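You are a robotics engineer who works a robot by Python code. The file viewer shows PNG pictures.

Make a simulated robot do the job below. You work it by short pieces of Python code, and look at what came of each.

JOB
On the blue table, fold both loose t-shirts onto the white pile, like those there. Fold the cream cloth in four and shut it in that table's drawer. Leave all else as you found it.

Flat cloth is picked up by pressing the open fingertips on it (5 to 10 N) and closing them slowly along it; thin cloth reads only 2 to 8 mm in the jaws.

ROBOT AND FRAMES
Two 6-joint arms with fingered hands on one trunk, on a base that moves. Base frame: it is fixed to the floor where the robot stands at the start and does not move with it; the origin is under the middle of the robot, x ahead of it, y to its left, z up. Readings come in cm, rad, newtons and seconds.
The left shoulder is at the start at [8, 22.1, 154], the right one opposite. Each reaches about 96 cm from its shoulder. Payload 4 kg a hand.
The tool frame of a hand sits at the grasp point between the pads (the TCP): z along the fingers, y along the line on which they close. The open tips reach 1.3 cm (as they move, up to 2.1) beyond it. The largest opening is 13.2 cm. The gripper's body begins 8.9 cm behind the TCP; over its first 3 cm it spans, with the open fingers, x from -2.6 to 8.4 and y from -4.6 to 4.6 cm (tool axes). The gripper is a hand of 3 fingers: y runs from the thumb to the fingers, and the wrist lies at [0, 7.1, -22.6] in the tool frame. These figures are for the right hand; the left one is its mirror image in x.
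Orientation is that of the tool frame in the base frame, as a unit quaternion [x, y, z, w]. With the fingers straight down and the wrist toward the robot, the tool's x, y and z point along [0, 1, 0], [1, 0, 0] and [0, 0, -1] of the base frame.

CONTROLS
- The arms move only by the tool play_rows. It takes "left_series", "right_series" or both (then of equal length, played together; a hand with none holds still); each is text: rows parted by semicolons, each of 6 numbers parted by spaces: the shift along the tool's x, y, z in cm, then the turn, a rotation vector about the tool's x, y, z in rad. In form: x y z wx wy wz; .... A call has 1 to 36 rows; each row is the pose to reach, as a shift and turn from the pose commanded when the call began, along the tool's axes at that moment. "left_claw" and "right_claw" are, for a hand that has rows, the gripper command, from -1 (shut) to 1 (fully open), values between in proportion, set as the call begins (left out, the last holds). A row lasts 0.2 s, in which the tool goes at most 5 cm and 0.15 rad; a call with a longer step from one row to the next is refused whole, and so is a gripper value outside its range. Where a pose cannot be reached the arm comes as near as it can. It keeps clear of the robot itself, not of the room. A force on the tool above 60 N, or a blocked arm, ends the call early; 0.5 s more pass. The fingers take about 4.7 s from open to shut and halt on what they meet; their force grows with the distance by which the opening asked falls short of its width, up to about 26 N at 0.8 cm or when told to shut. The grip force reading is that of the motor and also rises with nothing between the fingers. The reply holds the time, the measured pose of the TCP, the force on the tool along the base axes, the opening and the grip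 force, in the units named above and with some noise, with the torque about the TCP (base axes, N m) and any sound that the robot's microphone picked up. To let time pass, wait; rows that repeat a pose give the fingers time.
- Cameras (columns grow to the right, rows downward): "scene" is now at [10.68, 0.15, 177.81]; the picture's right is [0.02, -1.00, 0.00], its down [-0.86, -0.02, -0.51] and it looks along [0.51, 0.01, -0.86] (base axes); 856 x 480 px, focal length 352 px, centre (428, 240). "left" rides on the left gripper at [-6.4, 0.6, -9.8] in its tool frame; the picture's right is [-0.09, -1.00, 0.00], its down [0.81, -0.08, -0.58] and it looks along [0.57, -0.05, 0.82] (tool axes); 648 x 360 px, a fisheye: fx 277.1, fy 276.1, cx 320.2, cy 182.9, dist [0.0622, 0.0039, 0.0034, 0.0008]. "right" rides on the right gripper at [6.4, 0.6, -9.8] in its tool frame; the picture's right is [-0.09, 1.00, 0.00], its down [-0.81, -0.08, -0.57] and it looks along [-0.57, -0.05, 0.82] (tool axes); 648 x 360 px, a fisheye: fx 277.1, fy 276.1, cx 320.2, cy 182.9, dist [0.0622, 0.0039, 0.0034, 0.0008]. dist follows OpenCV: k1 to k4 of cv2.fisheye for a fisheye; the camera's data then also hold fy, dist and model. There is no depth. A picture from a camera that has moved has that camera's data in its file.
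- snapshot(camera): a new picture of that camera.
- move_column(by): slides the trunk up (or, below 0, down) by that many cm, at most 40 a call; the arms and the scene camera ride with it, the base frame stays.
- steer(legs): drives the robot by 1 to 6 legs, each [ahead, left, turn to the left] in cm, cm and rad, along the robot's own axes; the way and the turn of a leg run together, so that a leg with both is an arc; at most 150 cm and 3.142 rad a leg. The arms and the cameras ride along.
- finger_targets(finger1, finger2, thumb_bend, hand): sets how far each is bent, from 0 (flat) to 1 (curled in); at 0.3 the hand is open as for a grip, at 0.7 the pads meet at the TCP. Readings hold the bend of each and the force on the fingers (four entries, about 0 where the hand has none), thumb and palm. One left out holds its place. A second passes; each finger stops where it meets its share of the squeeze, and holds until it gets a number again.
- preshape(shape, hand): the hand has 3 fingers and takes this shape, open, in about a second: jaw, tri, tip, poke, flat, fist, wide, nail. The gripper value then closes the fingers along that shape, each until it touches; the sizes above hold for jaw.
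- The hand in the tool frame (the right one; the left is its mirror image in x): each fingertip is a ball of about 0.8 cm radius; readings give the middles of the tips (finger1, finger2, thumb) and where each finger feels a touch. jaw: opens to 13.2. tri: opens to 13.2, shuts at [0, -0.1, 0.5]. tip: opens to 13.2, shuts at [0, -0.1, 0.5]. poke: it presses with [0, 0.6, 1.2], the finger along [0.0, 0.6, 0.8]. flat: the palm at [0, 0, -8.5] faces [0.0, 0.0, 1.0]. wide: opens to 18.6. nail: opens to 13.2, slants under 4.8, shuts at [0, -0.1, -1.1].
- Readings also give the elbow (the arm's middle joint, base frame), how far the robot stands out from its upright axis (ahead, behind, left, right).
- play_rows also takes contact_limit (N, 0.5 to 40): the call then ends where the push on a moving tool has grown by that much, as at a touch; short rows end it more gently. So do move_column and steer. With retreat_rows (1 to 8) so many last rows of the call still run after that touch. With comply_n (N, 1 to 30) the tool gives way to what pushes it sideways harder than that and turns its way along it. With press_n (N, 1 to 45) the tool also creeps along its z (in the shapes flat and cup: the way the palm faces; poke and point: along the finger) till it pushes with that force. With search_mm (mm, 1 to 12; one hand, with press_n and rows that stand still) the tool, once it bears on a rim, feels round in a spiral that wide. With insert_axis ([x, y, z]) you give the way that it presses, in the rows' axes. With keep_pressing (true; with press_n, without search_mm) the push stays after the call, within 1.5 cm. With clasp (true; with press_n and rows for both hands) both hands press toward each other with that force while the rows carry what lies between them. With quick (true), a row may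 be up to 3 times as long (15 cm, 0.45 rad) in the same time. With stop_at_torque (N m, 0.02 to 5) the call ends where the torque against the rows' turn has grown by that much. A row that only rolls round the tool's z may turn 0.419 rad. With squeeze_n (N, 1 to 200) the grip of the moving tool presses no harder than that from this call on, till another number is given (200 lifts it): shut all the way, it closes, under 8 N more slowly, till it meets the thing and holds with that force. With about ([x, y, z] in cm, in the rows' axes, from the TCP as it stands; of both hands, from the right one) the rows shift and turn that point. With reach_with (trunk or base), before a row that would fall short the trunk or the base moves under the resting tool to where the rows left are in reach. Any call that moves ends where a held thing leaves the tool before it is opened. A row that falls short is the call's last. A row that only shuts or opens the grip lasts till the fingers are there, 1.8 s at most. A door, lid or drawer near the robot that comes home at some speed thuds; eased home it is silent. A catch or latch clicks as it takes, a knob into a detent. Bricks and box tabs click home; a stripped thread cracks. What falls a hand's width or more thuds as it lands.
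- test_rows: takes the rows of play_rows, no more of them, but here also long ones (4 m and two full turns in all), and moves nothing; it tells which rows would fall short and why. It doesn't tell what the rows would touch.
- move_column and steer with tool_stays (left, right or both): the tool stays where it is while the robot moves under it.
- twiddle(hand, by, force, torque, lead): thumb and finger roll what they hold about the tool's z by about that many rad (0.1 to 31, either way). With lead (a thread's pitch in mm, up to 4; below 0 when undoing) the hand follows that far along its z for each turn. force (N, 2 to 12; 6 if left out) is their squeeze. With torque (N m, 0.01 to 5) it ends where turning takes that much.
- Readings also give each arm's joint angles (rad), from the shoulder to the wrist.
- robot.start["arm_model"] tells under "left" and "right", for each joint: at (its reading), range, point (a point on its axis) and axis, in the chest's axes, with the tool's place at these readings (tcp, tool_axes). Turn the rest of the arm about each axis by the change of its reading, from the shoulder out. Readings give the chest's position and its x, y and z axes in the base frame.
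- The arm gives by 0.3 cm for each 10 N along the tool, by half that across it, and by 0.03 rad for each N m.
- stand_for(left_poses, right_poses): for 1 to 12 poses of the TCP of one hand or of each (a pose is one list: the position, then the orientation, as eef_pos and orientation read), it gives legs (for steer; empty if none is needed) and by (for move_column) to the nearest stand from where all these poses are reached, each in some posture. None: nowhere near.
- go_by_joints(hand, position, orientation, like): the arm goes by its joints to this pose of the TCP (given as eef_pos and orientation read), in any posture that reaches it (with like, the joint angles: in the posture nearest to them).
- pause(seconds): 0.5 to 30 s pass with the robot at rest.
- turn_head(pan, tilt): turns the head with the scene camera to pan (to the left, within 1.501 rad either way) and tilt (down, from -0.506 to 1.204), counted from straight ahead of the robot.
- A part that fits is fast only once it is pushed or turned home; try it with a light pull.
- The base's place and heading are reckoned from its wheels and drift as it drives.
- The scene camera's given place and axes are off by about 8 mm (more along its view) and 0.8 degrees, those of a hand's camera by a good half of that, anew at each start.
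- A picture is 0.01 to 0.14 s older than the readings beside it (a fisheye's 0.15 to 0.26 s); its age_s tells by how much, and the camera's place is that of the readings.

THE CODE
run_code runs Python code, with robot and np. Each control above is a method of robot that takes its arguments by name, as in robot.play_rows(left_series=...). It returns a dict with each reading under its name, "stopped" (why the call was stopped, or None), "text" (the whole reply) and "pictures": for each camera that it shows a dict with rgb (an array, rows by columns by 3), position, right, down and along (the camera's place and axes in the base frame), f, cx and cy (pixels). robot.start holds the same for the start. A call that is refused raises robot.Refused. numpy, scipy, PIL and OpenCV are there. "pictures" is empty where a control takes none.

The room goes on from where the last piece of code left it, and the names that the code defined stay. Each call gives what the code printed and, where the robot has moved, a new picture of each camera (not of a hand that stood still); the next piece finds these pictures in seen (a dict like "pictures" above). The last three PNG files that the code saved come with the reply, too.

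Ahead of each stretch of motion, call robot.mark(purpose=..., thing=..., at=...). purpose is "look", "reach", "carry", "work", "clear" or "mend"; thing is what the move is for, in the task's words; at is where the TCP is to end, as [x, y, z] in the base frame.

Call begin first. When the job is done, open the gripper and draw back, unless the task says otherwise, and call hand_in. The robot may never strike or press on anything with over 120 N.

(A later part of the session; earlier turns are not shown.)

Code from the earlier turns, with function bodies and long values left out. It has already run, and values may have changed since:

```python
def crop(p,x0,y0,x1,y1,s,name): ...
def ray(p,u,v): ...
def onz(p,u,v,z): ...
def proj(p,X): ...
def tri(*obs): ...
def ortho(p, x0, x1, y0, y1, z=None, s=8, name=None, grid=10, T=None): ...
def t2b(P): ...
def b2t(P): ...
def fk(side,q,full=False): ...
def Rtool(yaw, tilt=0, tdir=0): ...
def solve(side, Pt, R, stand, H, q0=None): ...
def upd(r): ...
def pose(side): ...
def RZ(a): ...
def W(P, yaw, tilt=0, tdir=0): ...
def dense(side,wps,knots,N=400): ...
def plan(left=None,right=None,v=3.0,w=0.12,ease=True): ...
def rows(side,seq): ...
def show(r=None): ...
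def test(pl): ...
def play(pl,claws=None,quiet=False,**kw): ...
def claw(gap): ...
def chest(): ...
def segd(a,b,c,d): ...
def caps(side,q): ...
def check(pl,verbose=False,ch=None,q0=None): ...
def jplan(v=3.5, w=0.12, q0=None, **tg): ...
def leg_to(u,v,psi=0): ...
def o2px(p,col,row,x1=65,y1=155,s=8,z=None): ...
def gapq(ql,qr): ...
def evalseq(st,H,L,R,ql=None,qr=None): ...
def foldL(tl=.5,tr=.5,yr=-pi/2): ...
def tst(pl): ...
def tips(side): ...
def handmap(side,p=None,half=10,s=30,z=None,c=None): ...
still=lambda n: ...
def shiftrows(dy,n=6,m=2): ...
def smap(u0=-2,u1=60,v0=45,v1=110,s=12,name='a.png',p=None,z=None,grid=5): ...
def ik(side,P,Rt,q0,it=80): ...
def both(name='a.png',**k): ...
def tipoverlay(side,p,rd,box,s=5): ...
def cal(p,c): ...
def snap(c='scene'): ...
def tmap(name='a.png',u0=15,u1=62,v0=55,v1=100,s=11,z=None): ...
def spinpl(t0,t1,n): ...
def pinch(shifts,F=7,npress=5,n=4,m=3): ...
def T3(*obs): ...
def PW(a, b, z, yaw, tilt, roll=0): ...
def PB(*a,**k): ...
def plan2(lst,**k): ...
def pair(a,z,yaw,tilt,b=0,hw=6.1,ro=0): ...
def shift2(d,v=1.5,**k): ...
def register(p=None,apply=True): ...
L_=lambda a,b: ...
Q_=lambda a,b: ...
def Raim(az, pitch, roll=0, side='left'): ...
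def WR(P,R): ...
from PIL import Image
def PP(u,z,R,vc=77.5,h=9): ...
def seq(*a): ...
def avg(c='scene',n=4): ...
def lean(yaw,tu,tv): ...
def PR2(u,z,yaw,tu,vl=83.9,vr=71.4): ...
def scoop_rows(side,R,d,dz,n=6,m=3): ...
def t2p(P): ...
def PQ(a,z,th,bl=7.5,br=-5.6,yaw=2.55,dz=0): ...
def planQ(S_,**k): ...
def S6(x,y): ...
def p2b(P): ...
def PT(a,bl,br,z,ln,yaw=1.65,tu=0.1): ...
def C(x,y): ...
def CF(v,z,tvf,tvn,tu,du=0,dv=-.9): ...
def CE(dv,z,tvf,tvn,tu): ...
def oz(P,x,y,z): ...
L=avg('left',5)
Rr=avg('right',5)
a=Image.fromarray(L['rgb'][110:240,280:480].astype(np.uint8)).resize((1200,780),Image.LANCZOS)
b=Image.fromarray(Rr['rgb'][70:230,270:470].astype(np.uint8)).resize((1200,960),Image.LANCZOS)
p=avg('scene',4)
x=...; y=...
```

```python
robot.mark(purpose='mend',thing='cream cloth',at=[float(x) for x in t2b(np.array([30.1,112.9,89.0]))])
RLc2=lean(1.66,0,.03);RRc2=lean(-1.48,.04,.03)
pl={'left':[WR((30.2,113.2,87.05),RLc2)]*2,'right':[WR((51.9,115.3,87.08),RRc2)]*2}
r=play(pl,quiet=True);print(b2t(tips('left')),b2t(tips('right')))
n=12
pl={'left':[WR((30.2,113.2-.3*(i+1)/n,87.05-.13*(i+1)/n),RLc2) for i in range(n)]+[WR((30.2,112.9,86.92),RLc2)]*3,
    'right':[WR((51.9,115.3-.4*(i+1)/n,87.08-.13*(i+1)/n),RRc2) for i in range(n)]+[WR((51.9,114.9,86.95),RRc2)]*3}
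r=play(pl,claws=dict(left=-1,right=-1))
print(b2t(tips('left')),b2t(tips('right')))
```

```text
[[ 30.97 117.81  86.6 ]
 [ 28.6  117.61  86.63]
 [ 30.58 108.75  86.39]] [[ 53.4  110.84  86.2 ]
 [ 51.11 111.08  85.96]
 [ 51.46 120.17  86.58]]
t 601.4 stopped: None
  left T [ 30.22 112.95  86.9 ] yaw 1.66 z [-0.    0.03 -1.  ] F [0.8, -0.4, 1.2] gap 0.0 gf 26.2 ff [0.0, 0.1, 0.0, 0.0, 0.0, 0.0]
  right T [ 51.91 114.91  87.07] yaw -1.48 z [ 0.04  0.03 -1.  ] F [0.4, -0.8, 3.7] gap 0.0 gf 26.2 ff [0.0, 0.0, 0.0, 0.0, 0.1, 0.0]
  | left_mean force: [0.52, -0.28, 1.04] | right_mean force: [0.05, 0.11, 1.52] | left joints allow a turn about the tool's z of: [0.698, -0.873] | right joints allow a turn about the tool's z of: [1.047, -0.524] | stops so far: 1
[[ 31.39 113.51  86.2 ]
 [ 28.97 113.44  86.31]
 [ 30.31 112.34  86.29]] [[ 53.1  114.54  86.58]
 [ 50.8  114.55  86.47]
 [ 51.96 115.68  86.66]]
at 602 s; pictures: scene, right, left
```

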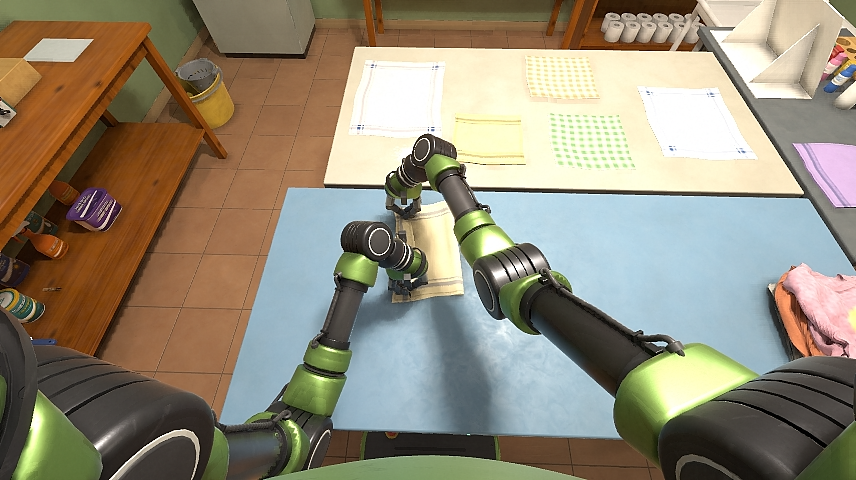

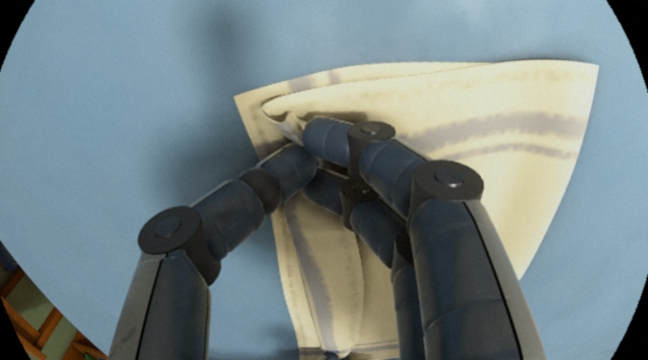

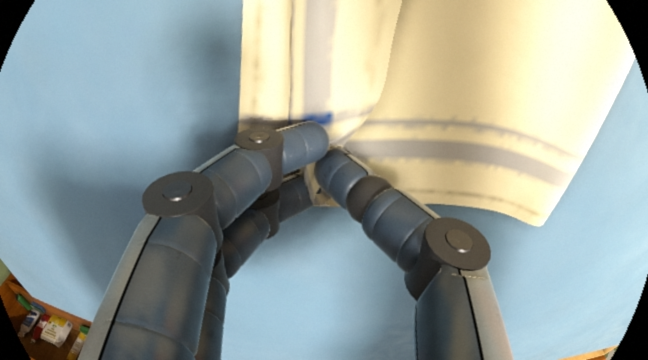

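```python
pl=plan(left=[WR((30.2,112.3,89.8),RLc2)],right=[WR((51.9,114.3,89.9),RRc2)],v=1.2)
r=play(pl)
L=avg('left',2);Rr=avg('right',2)
Image.fromarray(np.vstack([L['rgb'],Rr['rgb']]).astype(np.uint8)).resize((1296,1440),Image.LANCZOS).save('a.png')
p=avg('scene',3);crop(p,370,185,480,310,8,'c.png')
```

```text
t 603.6 stopped: None
  left T [ 30.24 112.29  89.79] yaw 1.66 z [ 0.01  0.03 -1.  ] F [0.7, -0.2, -0.1] gap 0.0 gf 26.3 ff [0.0, 0.0, 0.0, 0.0, 0.0, 0.0]
  right T [ 51.89 114.26  89.81] yaw -1.47 z [ 0.04  0.03 -1.  ] F [-0.9, 0.5, -0.4] gap 0.0 gf 25.9 ff [0.1, 0.1, 0.0, 0.0, 0.1, 0.0]
  | left joints allow a turn about the tool's z of: [0.524, -0.873] | right joints allow a turn about the tool's z of: [1.047, -0.873] | stops so far: 1
at 607 s; pictures: scene, right, left, a.png, c.png
```

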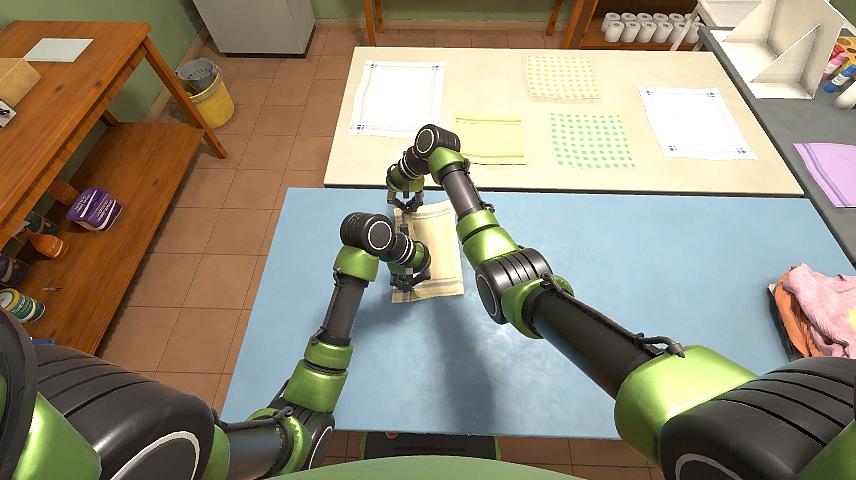

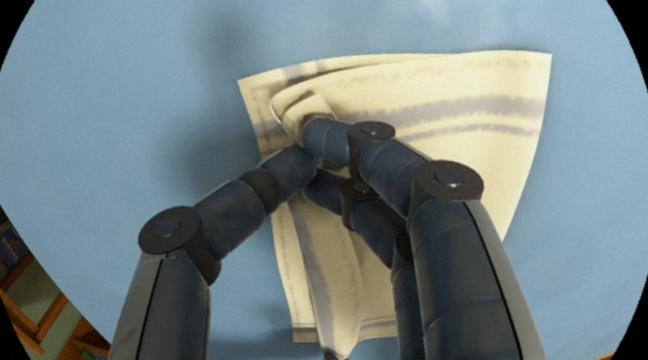

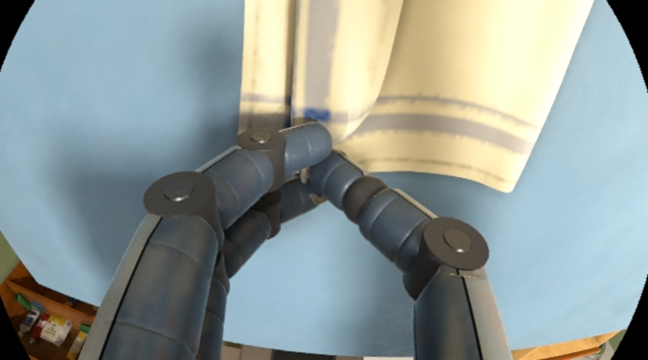

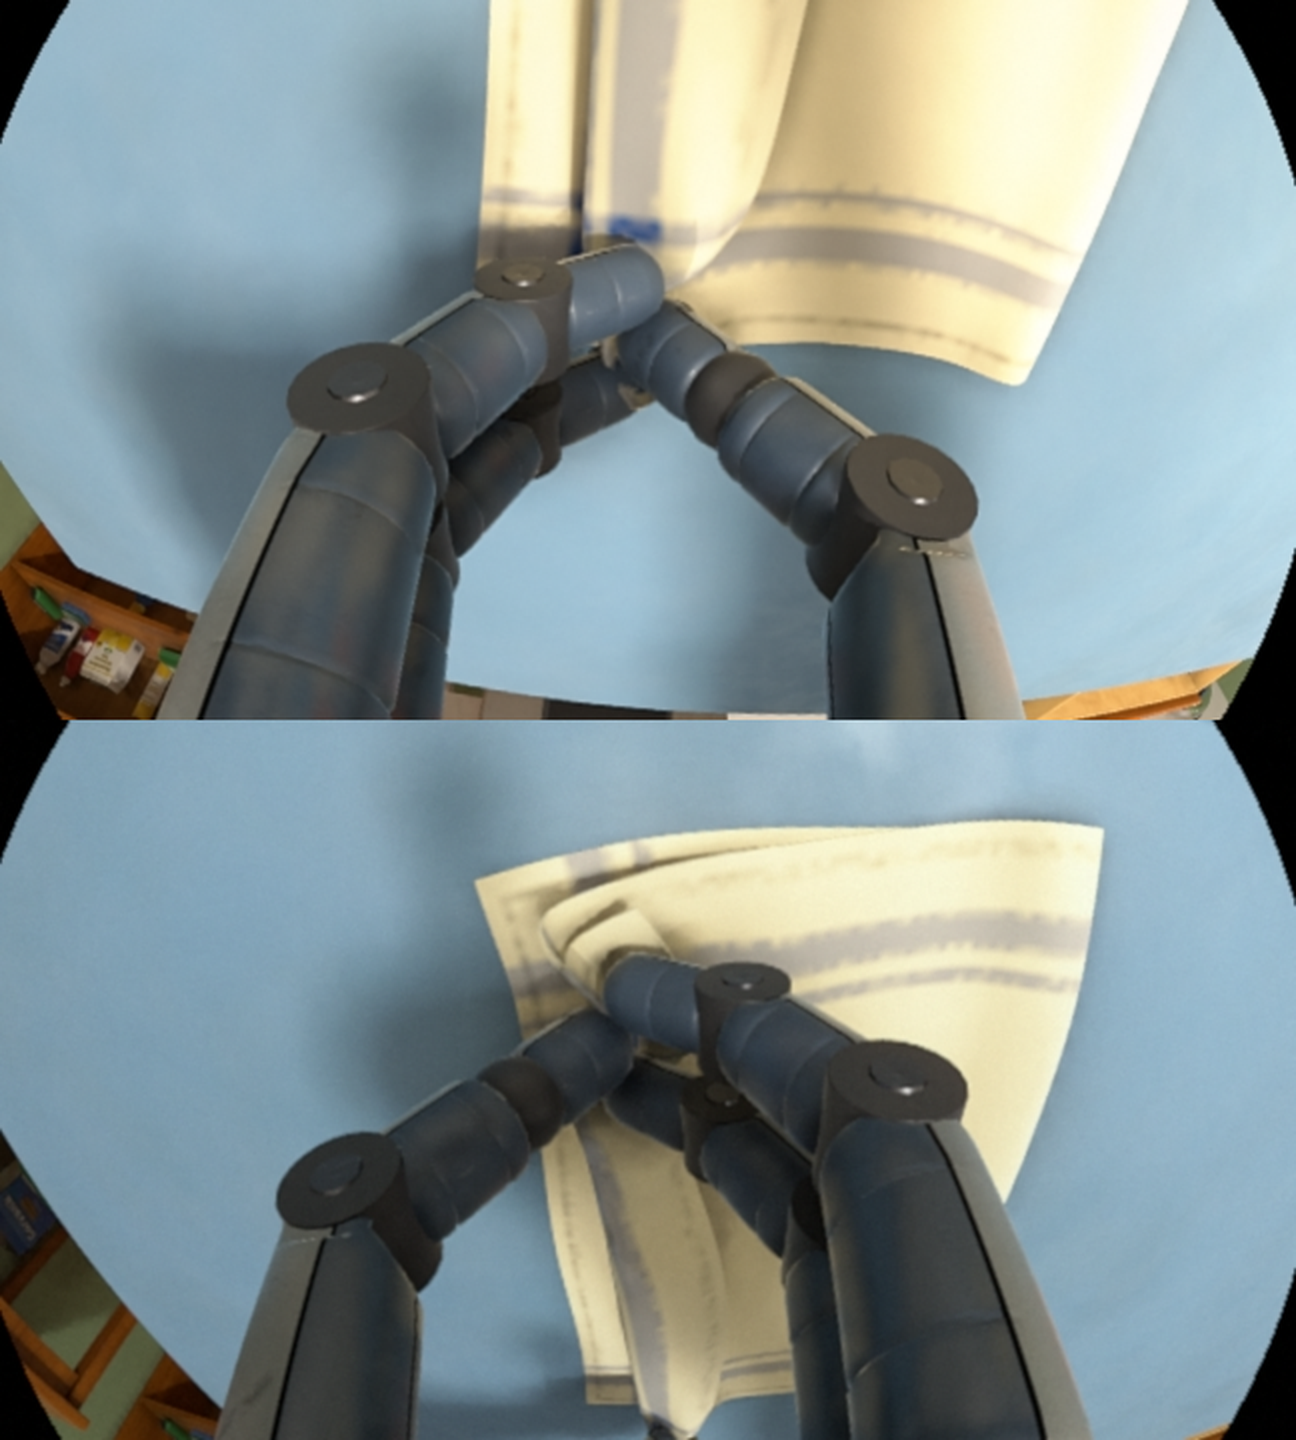

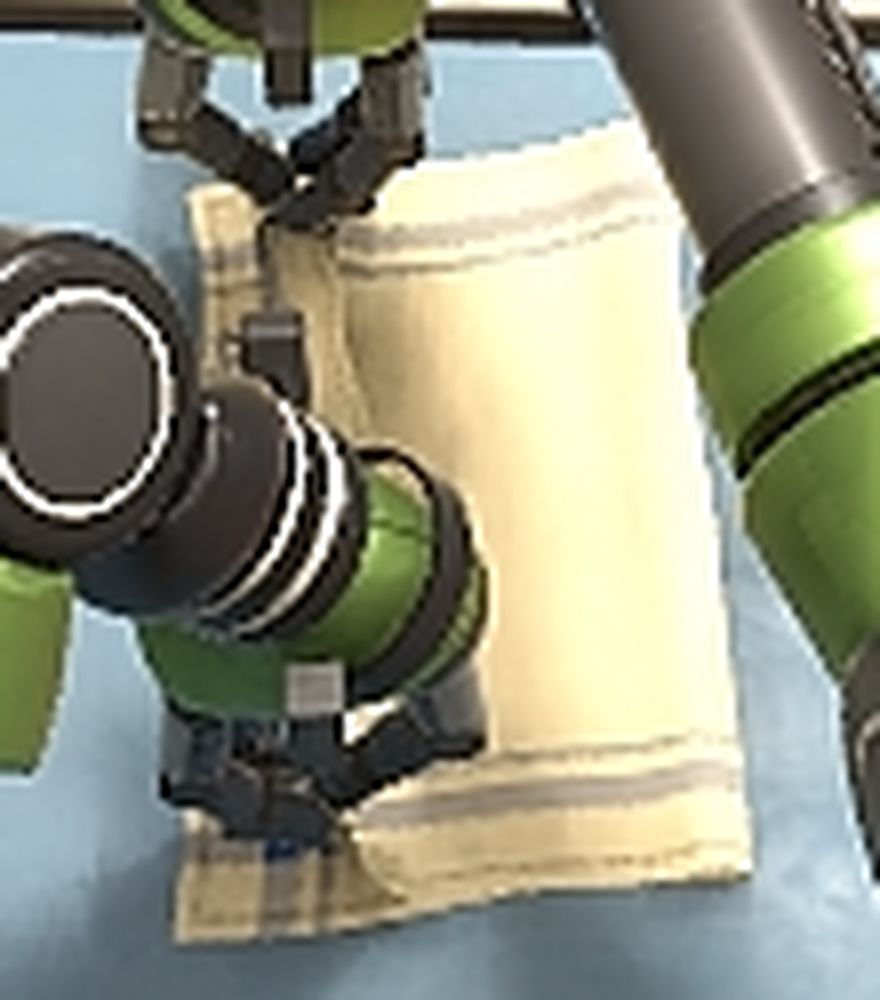

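```python
def arc(u,vc,r,a): return (u,vc+r*np.cos(np.radians(a)),86.1+r*np.sin(np.radians(a)))
Lw=[WR(arc(30.2,98.2,14.6,a),RLc2) for a in(32,50,66,80)]
Rw=[WR(arc(51.9,98.8,r_,a),RRc2) for a,r_ in((32,16),(50,15.8),(66,15.6),(80,15.4))]
pl=plan(left=Lw,right=Rw,v=2.0)
check(pl)
if tst(pl):
    robot.mark(purpose='work',thing='cream cloth',at=[float(x) for x in Lw[-1][0]])
    r=play(pl)
    L=avg('left',2);Rr=avg('right',2)
    Image.fromarray(np.vstack([L['rgb'],Rr['rgb']]).astype(np.uint8)).resize((1296,1440),Image.LANCZOS).save('a.png')
    p=avg('scene',3);crop(p,370,165,510,320,7,'c.png')
```

```text
left rows 12 maxerr 0.02@10 margins [1.3  1.13 0.49 2.24 0.23 0.56] qend [-0.56  0.21  0.    2.02  0.53 -1.76  2.45] maxdq 0.04
right rows 12 maxerr 0.01@10 margins [1.5  1.5  0.95 2.11 0.19 1.09] qend [-0.16  0.61  0.    1.39  0.75 -1.82  1.89] maxdq 0.06
arm gap min 1.9@11
['every row is in reach']
t 612.9 stopped: None
  left T [ 30.27 100.68 100.45] yaw 1.67 z [-0.    0.03 -1.  ] F [0.5, 0.2, 0.4] gap 0.0 gf 25.9 ff [0.0, 0.1, 0.0, 0.0, 0.0, 0.1]
  right T [ 51.87 101.39 101.2 ] yaw -1.48 z [ 0.04  0.03 -1.  ] F [-0.5, 0.6, -0.6] gap 0.0 gf 26.0 ff [0.0, 0.0, 0.0, 0.0, 0.1, 0.0]
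  | left joints allow a turn about the tool's z of: [0.524, -0.524] | right joints allow a turn about the tool's z of: [0.698, -0.349] | stops so far: 1
at 616 s; pictures: scene, right, left, a.png, c.png
```

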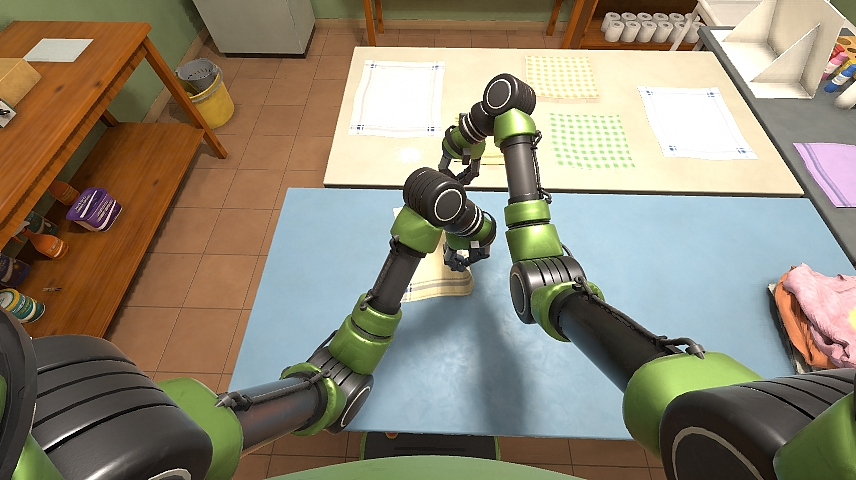

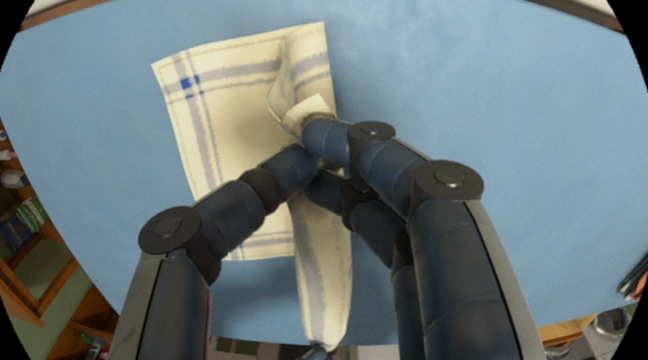

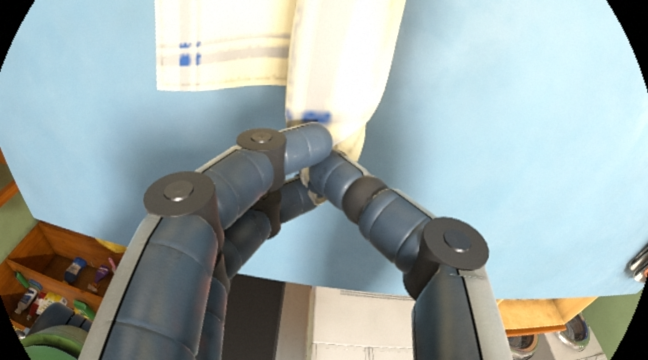

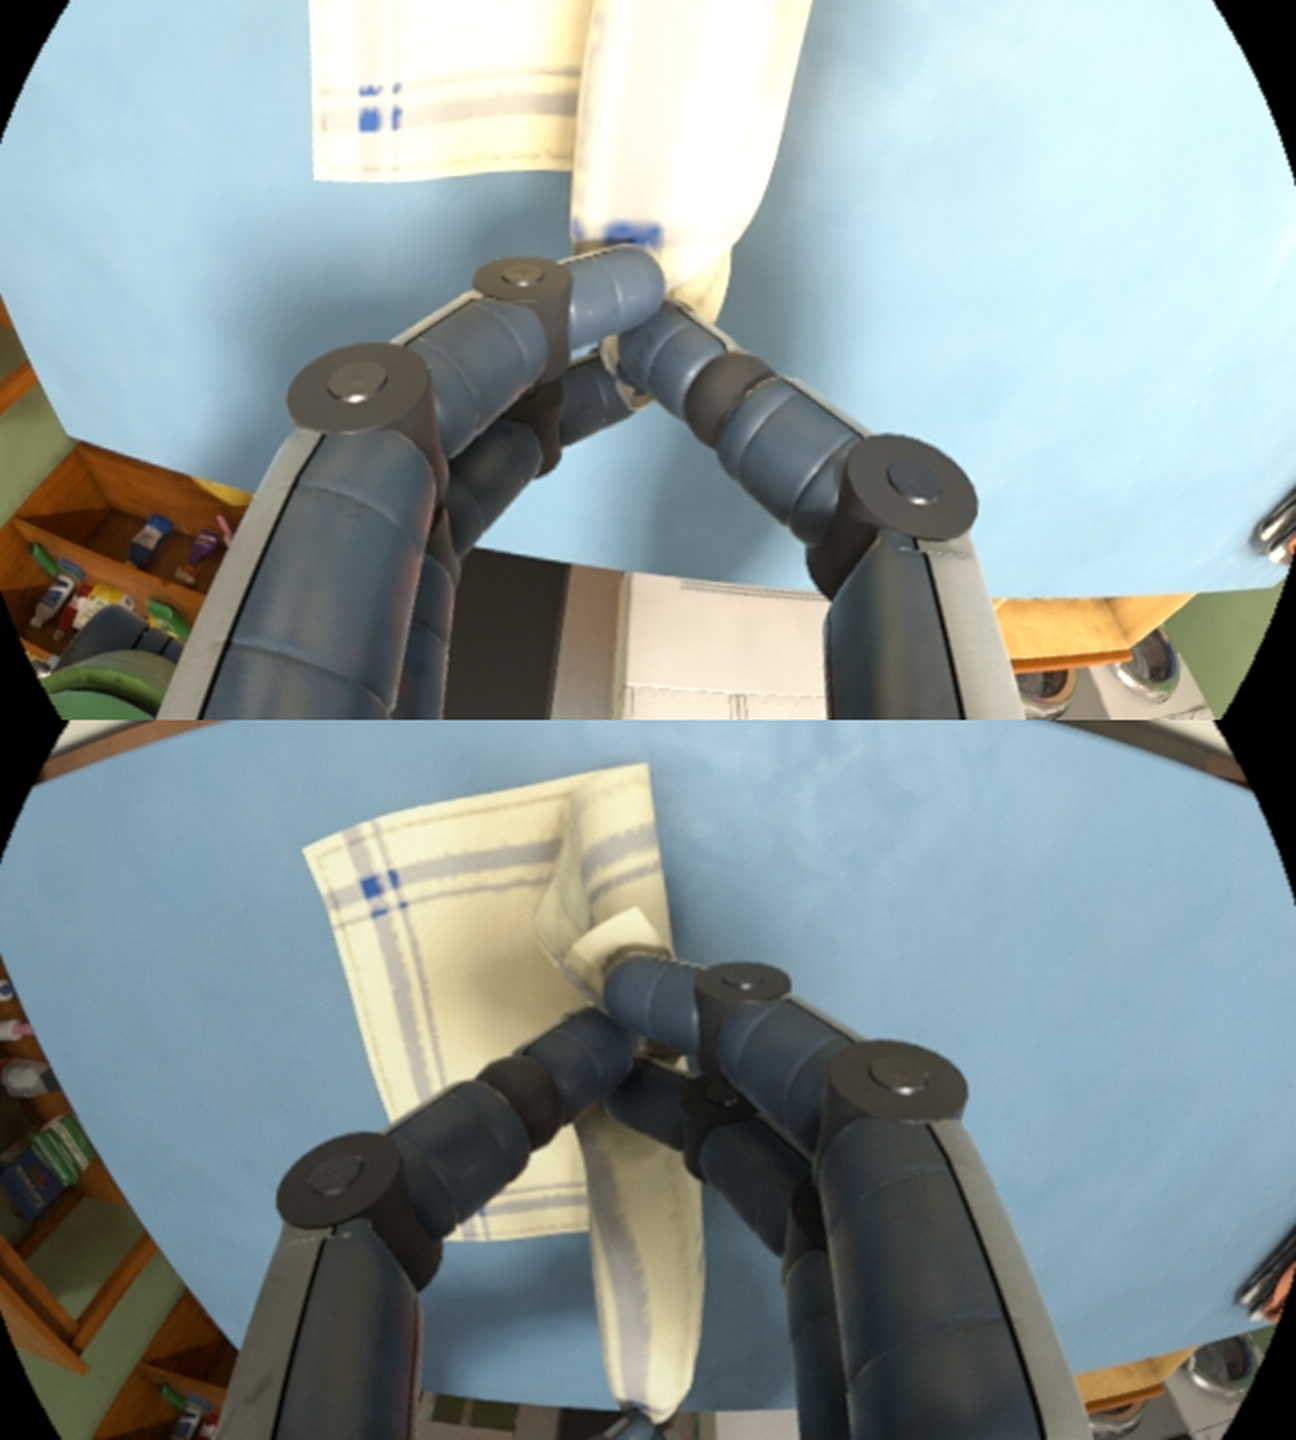

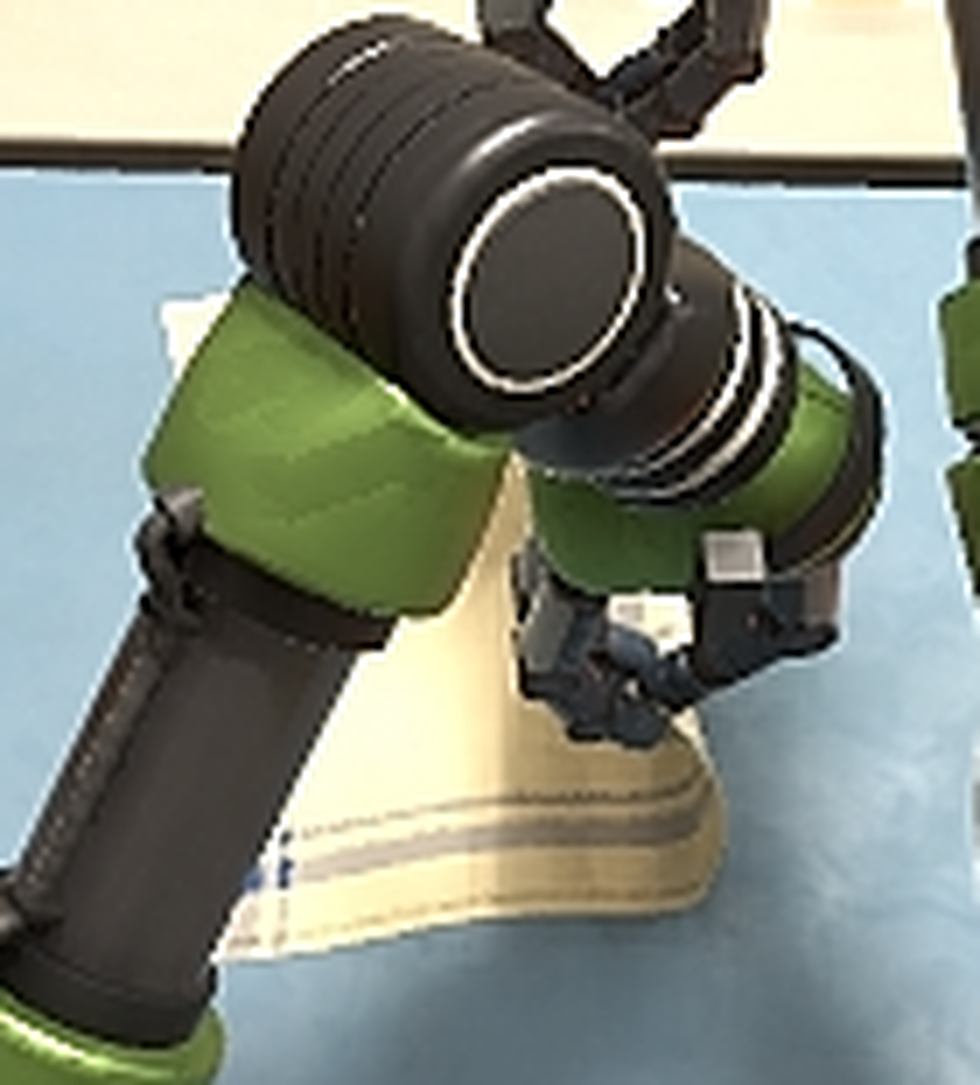

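```python
for nm,P,pts,z in [('R corner',Rr,[(304,850-720),(420,810-720),(560,780-720),(648,765-720),(662,870-720),(672,950-720)],85.5),('R near corner',Rr,[(455,1240-720),(585,1230-720)],85.5),('L',L,[(314,180),(440,178),(570,170),(310,5)],85.5)]:
    print(nm,[oz(P,x/2,y/2,z).tolist() for x,y in pts])
for x,y in [(215,962),(450,915),(670,912),(715,880),(163,305)]:
    print(oz(p,370+x/7,165+y/7,85.5))
Image.fromarray(Rr['rgb'][10:140,230:380].astype(np.uint8)).resize((1200,1040),Image.LANCZOS).save('b.png')
```

```text
R corner [[54.7, 118.3, 85.5], [55.9, 111.7, 85.5], [56.8, 105.0, 85.5], [57.4, 101.2, 85.5], [52.7, 100.5, 85.5], [48.8, 100.0, 85.5]]
R near corner [[27.2, 115.1, 85.5], [29.0, 105.3, 85.5]]
L [[27.2, 116.8, 85.5], [28.0, 110.0, 85.5], [29.3, 104.0, 85.5], [35.6, 116.8, 85.5]]
[ 27.  114.   85.5]
[ 28.9 106.   85.5]
[29.2 98.5 85.5]
[30.4 96.9 85.5]
[ 54.1 117.7  85.5]
at 616 s; pictures: b.png
```

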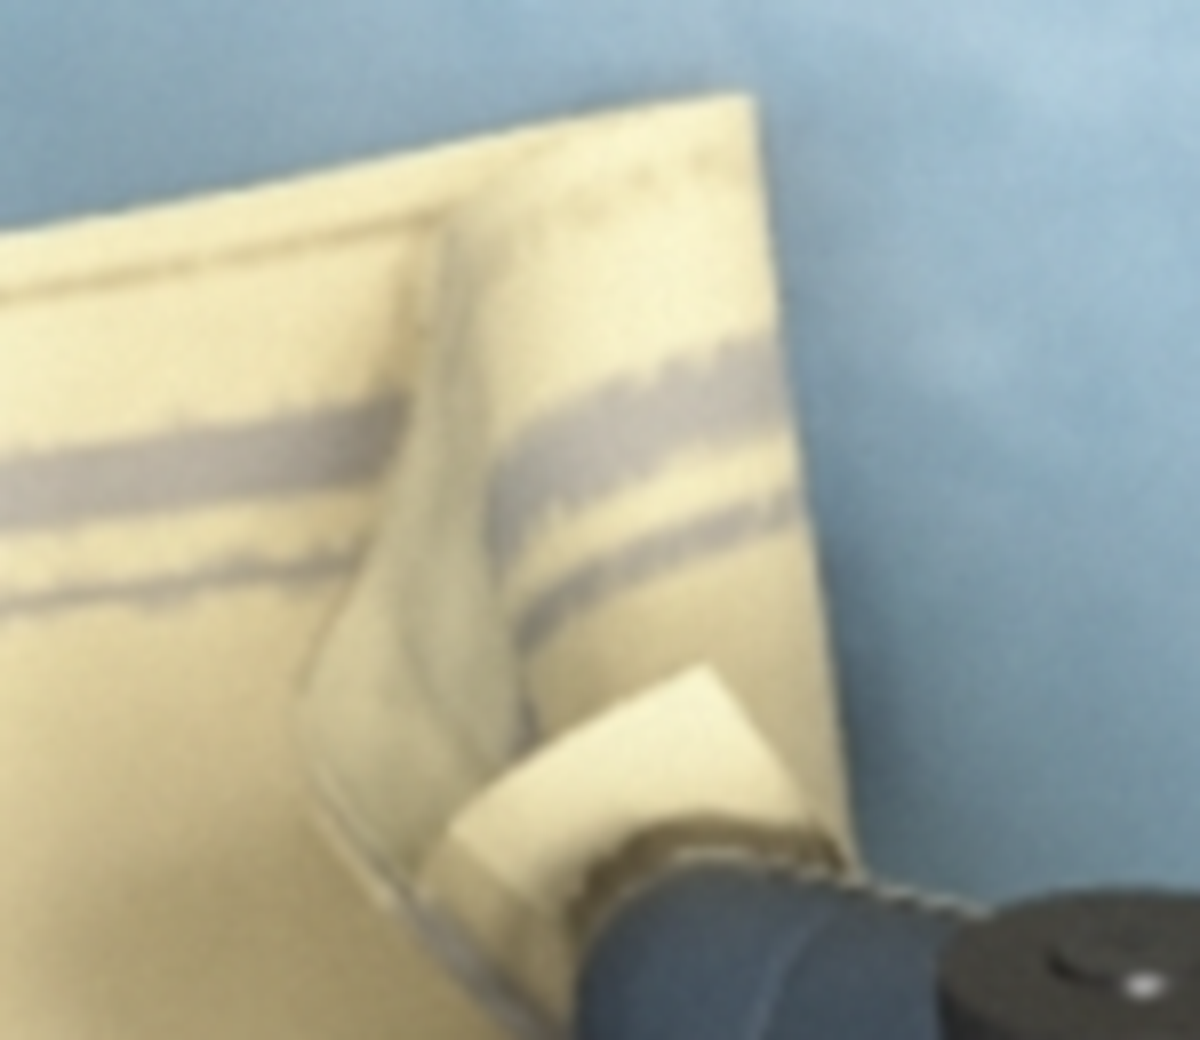

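```python
Lw=[WR((30.2,99.6,101.8),RLc2),WR((30.2,98.6,101.6),RLc2)]
Rw=[WR((52.0,99.4,103.8),RRc2),WR((52.0,97.6,104.2),RRc2)]
pl=plan(left=Lw,right=Rw,v=1.5)
check(pl)
if tst(pl):
    r=play(pl)
    L=avg('left',2);Rr=avg('right',2)
    Image.fromarray(np.vstack([L['rgb'],Rr['rgb']]).astype(np.uint8)).resize((1296,1440),Image.LANCZOS).save('a.png')
    p=avg('scene',3);crop(p,370,165,510,320,7,'c.png')
```

```text
left rows 6 maxerr 0.01@3 margins [1.26 1.37 0.54 2.34 0.23 0.52] qend [-0.6   0.25  0.    2.    0.51 -1.76  2.49] maxdq 0.01
right rows 6 maxerr 0.01@1 margins [1.72 1.53 1.11 2.08 0.09 1.09] qend [-0.09  0.63  0.    1.45  0.78 -1.92  1.9 ] maxdq 0.02
arm gap min 1.9@0
['every row is in reach']
t 622.0 stopped: None
  left T [ 30.17  98.61 101.66] yaw 1.66 z [ 0.    0.02 -1.  ] F [1.6, -0.1, 0.7] gap 0.0 gf 25.6 ff [0.0, 0.0, 0.0, 0.0, 0.1, 0.0]
  right T [ 51.98  97.64 104.22] yaw -1.48 z [ 0.04  0.03 -1.  ] F [-1.3, 0.1, -1.0] gap 0.0 gf 26.2 ff [0.0, 0.0, 0.0, 0.0, 0.0, 0.0]
  | left joints allow a turn about the tool's z of: [0.524, -0.524] | right joints allow a turn about the tool's z of: [0.873, -0.175] | stops so far: 1
at 625 s; pictures: scene, right, left, a.png, c.png
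```

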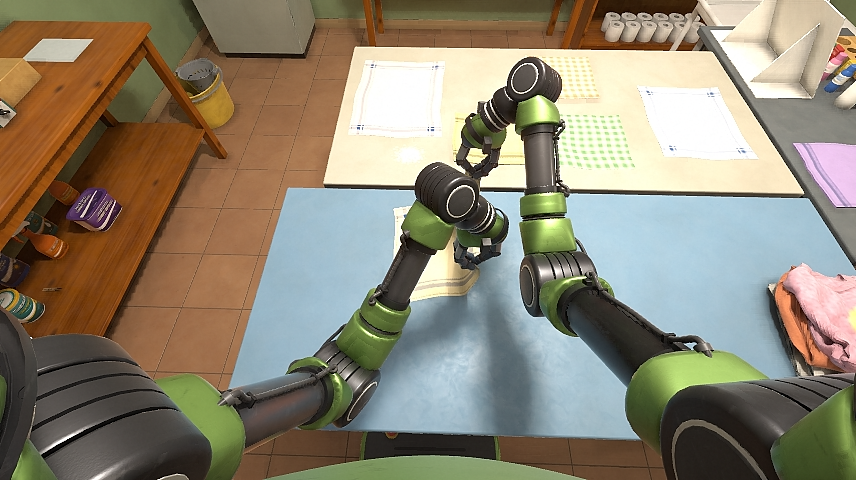

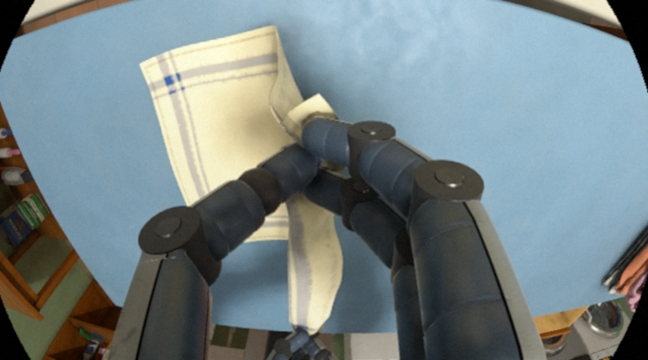

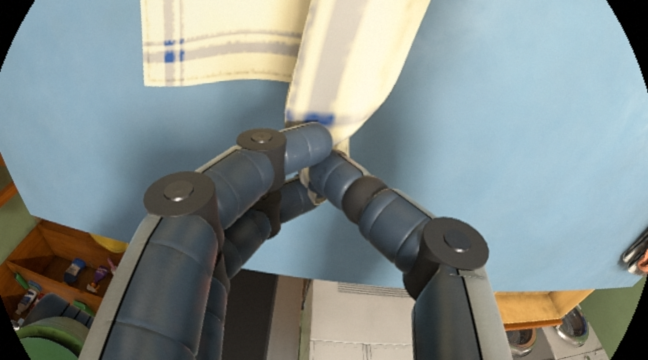

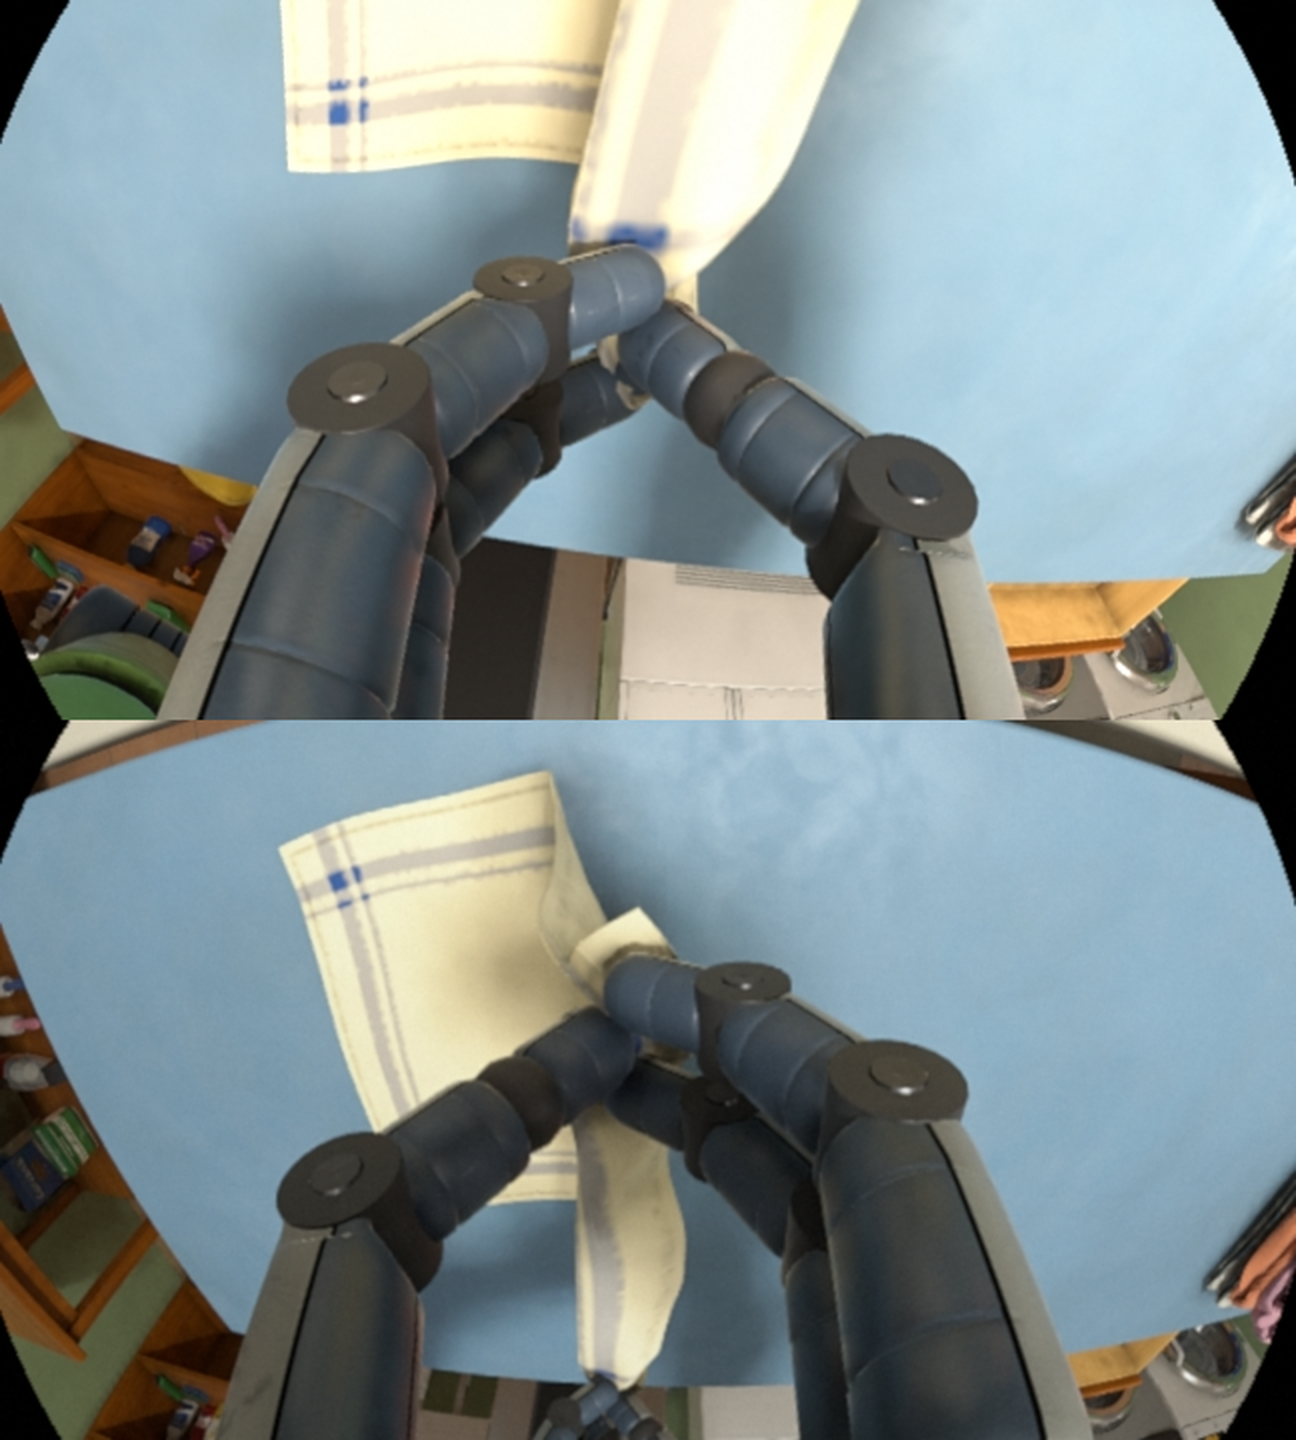

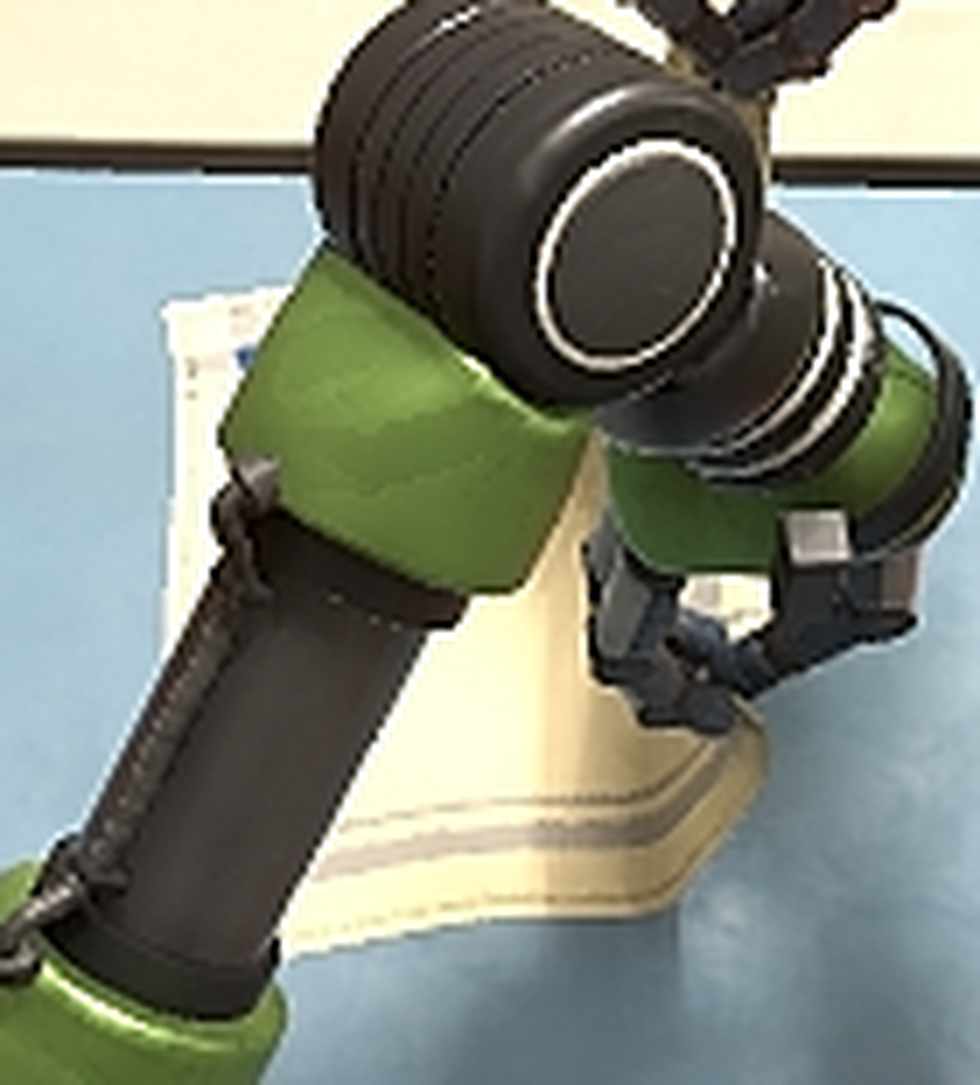

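```python
Lw=[WR((30.2,96.6,99.8),RLc2)]+[WR(arc(u_,97.6,13.6,a),RLc2) for u_,a in((30.2,80),(30.2,60),(30.1,40),(30.0,22),(30.0,11))]
Rw=[WR((52.2,95.6,101.6),RRc2)]+[WR(arc(u_,98.6,15.5,a),RRc2) for u_,a in((52.2,82),(52.1,60),(52.0,40),(52.0,21),(52.0,10))]
pl=plan(left=Lw,right=Rw,v=1.8)
check(pl)
if tst(pl):
    robot.mark(purpose='work',thing='cream cloth',at=[float(x) for x in Lw[-1][0]])
    r=play(pl)
    L=avg('left',2);Rr=avg('right',2)
    Image.fromarray(np.vstack([L['rgb'],Rr['rgb']]).astype(np.uint8)).resize((1296,1440),Image.LANCZOS).save('a.png')
    p=avg('scene',3);crop(p,370,185,490,310,8,'c.png')
```

```text
left rows 18 maxerr 0.02@3 margins [1.23 1.13 0.52 2.26 0.26 0.52] qend [-0.32 -0.03  0.    1.94  0.6  -1.6   2.1 ] maxdq 0.03
right rows 18 maxerr 0.02@0 margins [1.51 1.49 0.89 2.08 0.09 1.1 ] qend [-0.36  0.67  0.    0.92  0.7  -1.38  1.77] maxdq 0.06
arm gap min 1.8@2
['every row is in reach']
t 632.4 stopped: None
  left T [ 30.05 111.19  88.72] yaw 1.66 z [ 0.    0.03 -1.  ] F [3.3, 0.6, 1.1] gap 0.0 gf 25.8 ff [0.0, 0.1, 0.0, 0.1, 0.0, 0.1]
  right T [ 52.13 113.96  88.8 ] yaw -1.48 z [ 0.04  0.03 -1.  ] F [-2.0, -1.1, -1.2] gap 0.0 gf 25.9 ff [0.0, 0.0, 0.0, 0.1, 0.0, 0.1]
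  | left joints allow a turn about the tool's z of: [0.524, -0.873] | right joints allow a turn about the tool's z of: [1.047, -0.698] | stops so far: 1
at 632 s; pictures: scene, right, left, a.png, c.png
```

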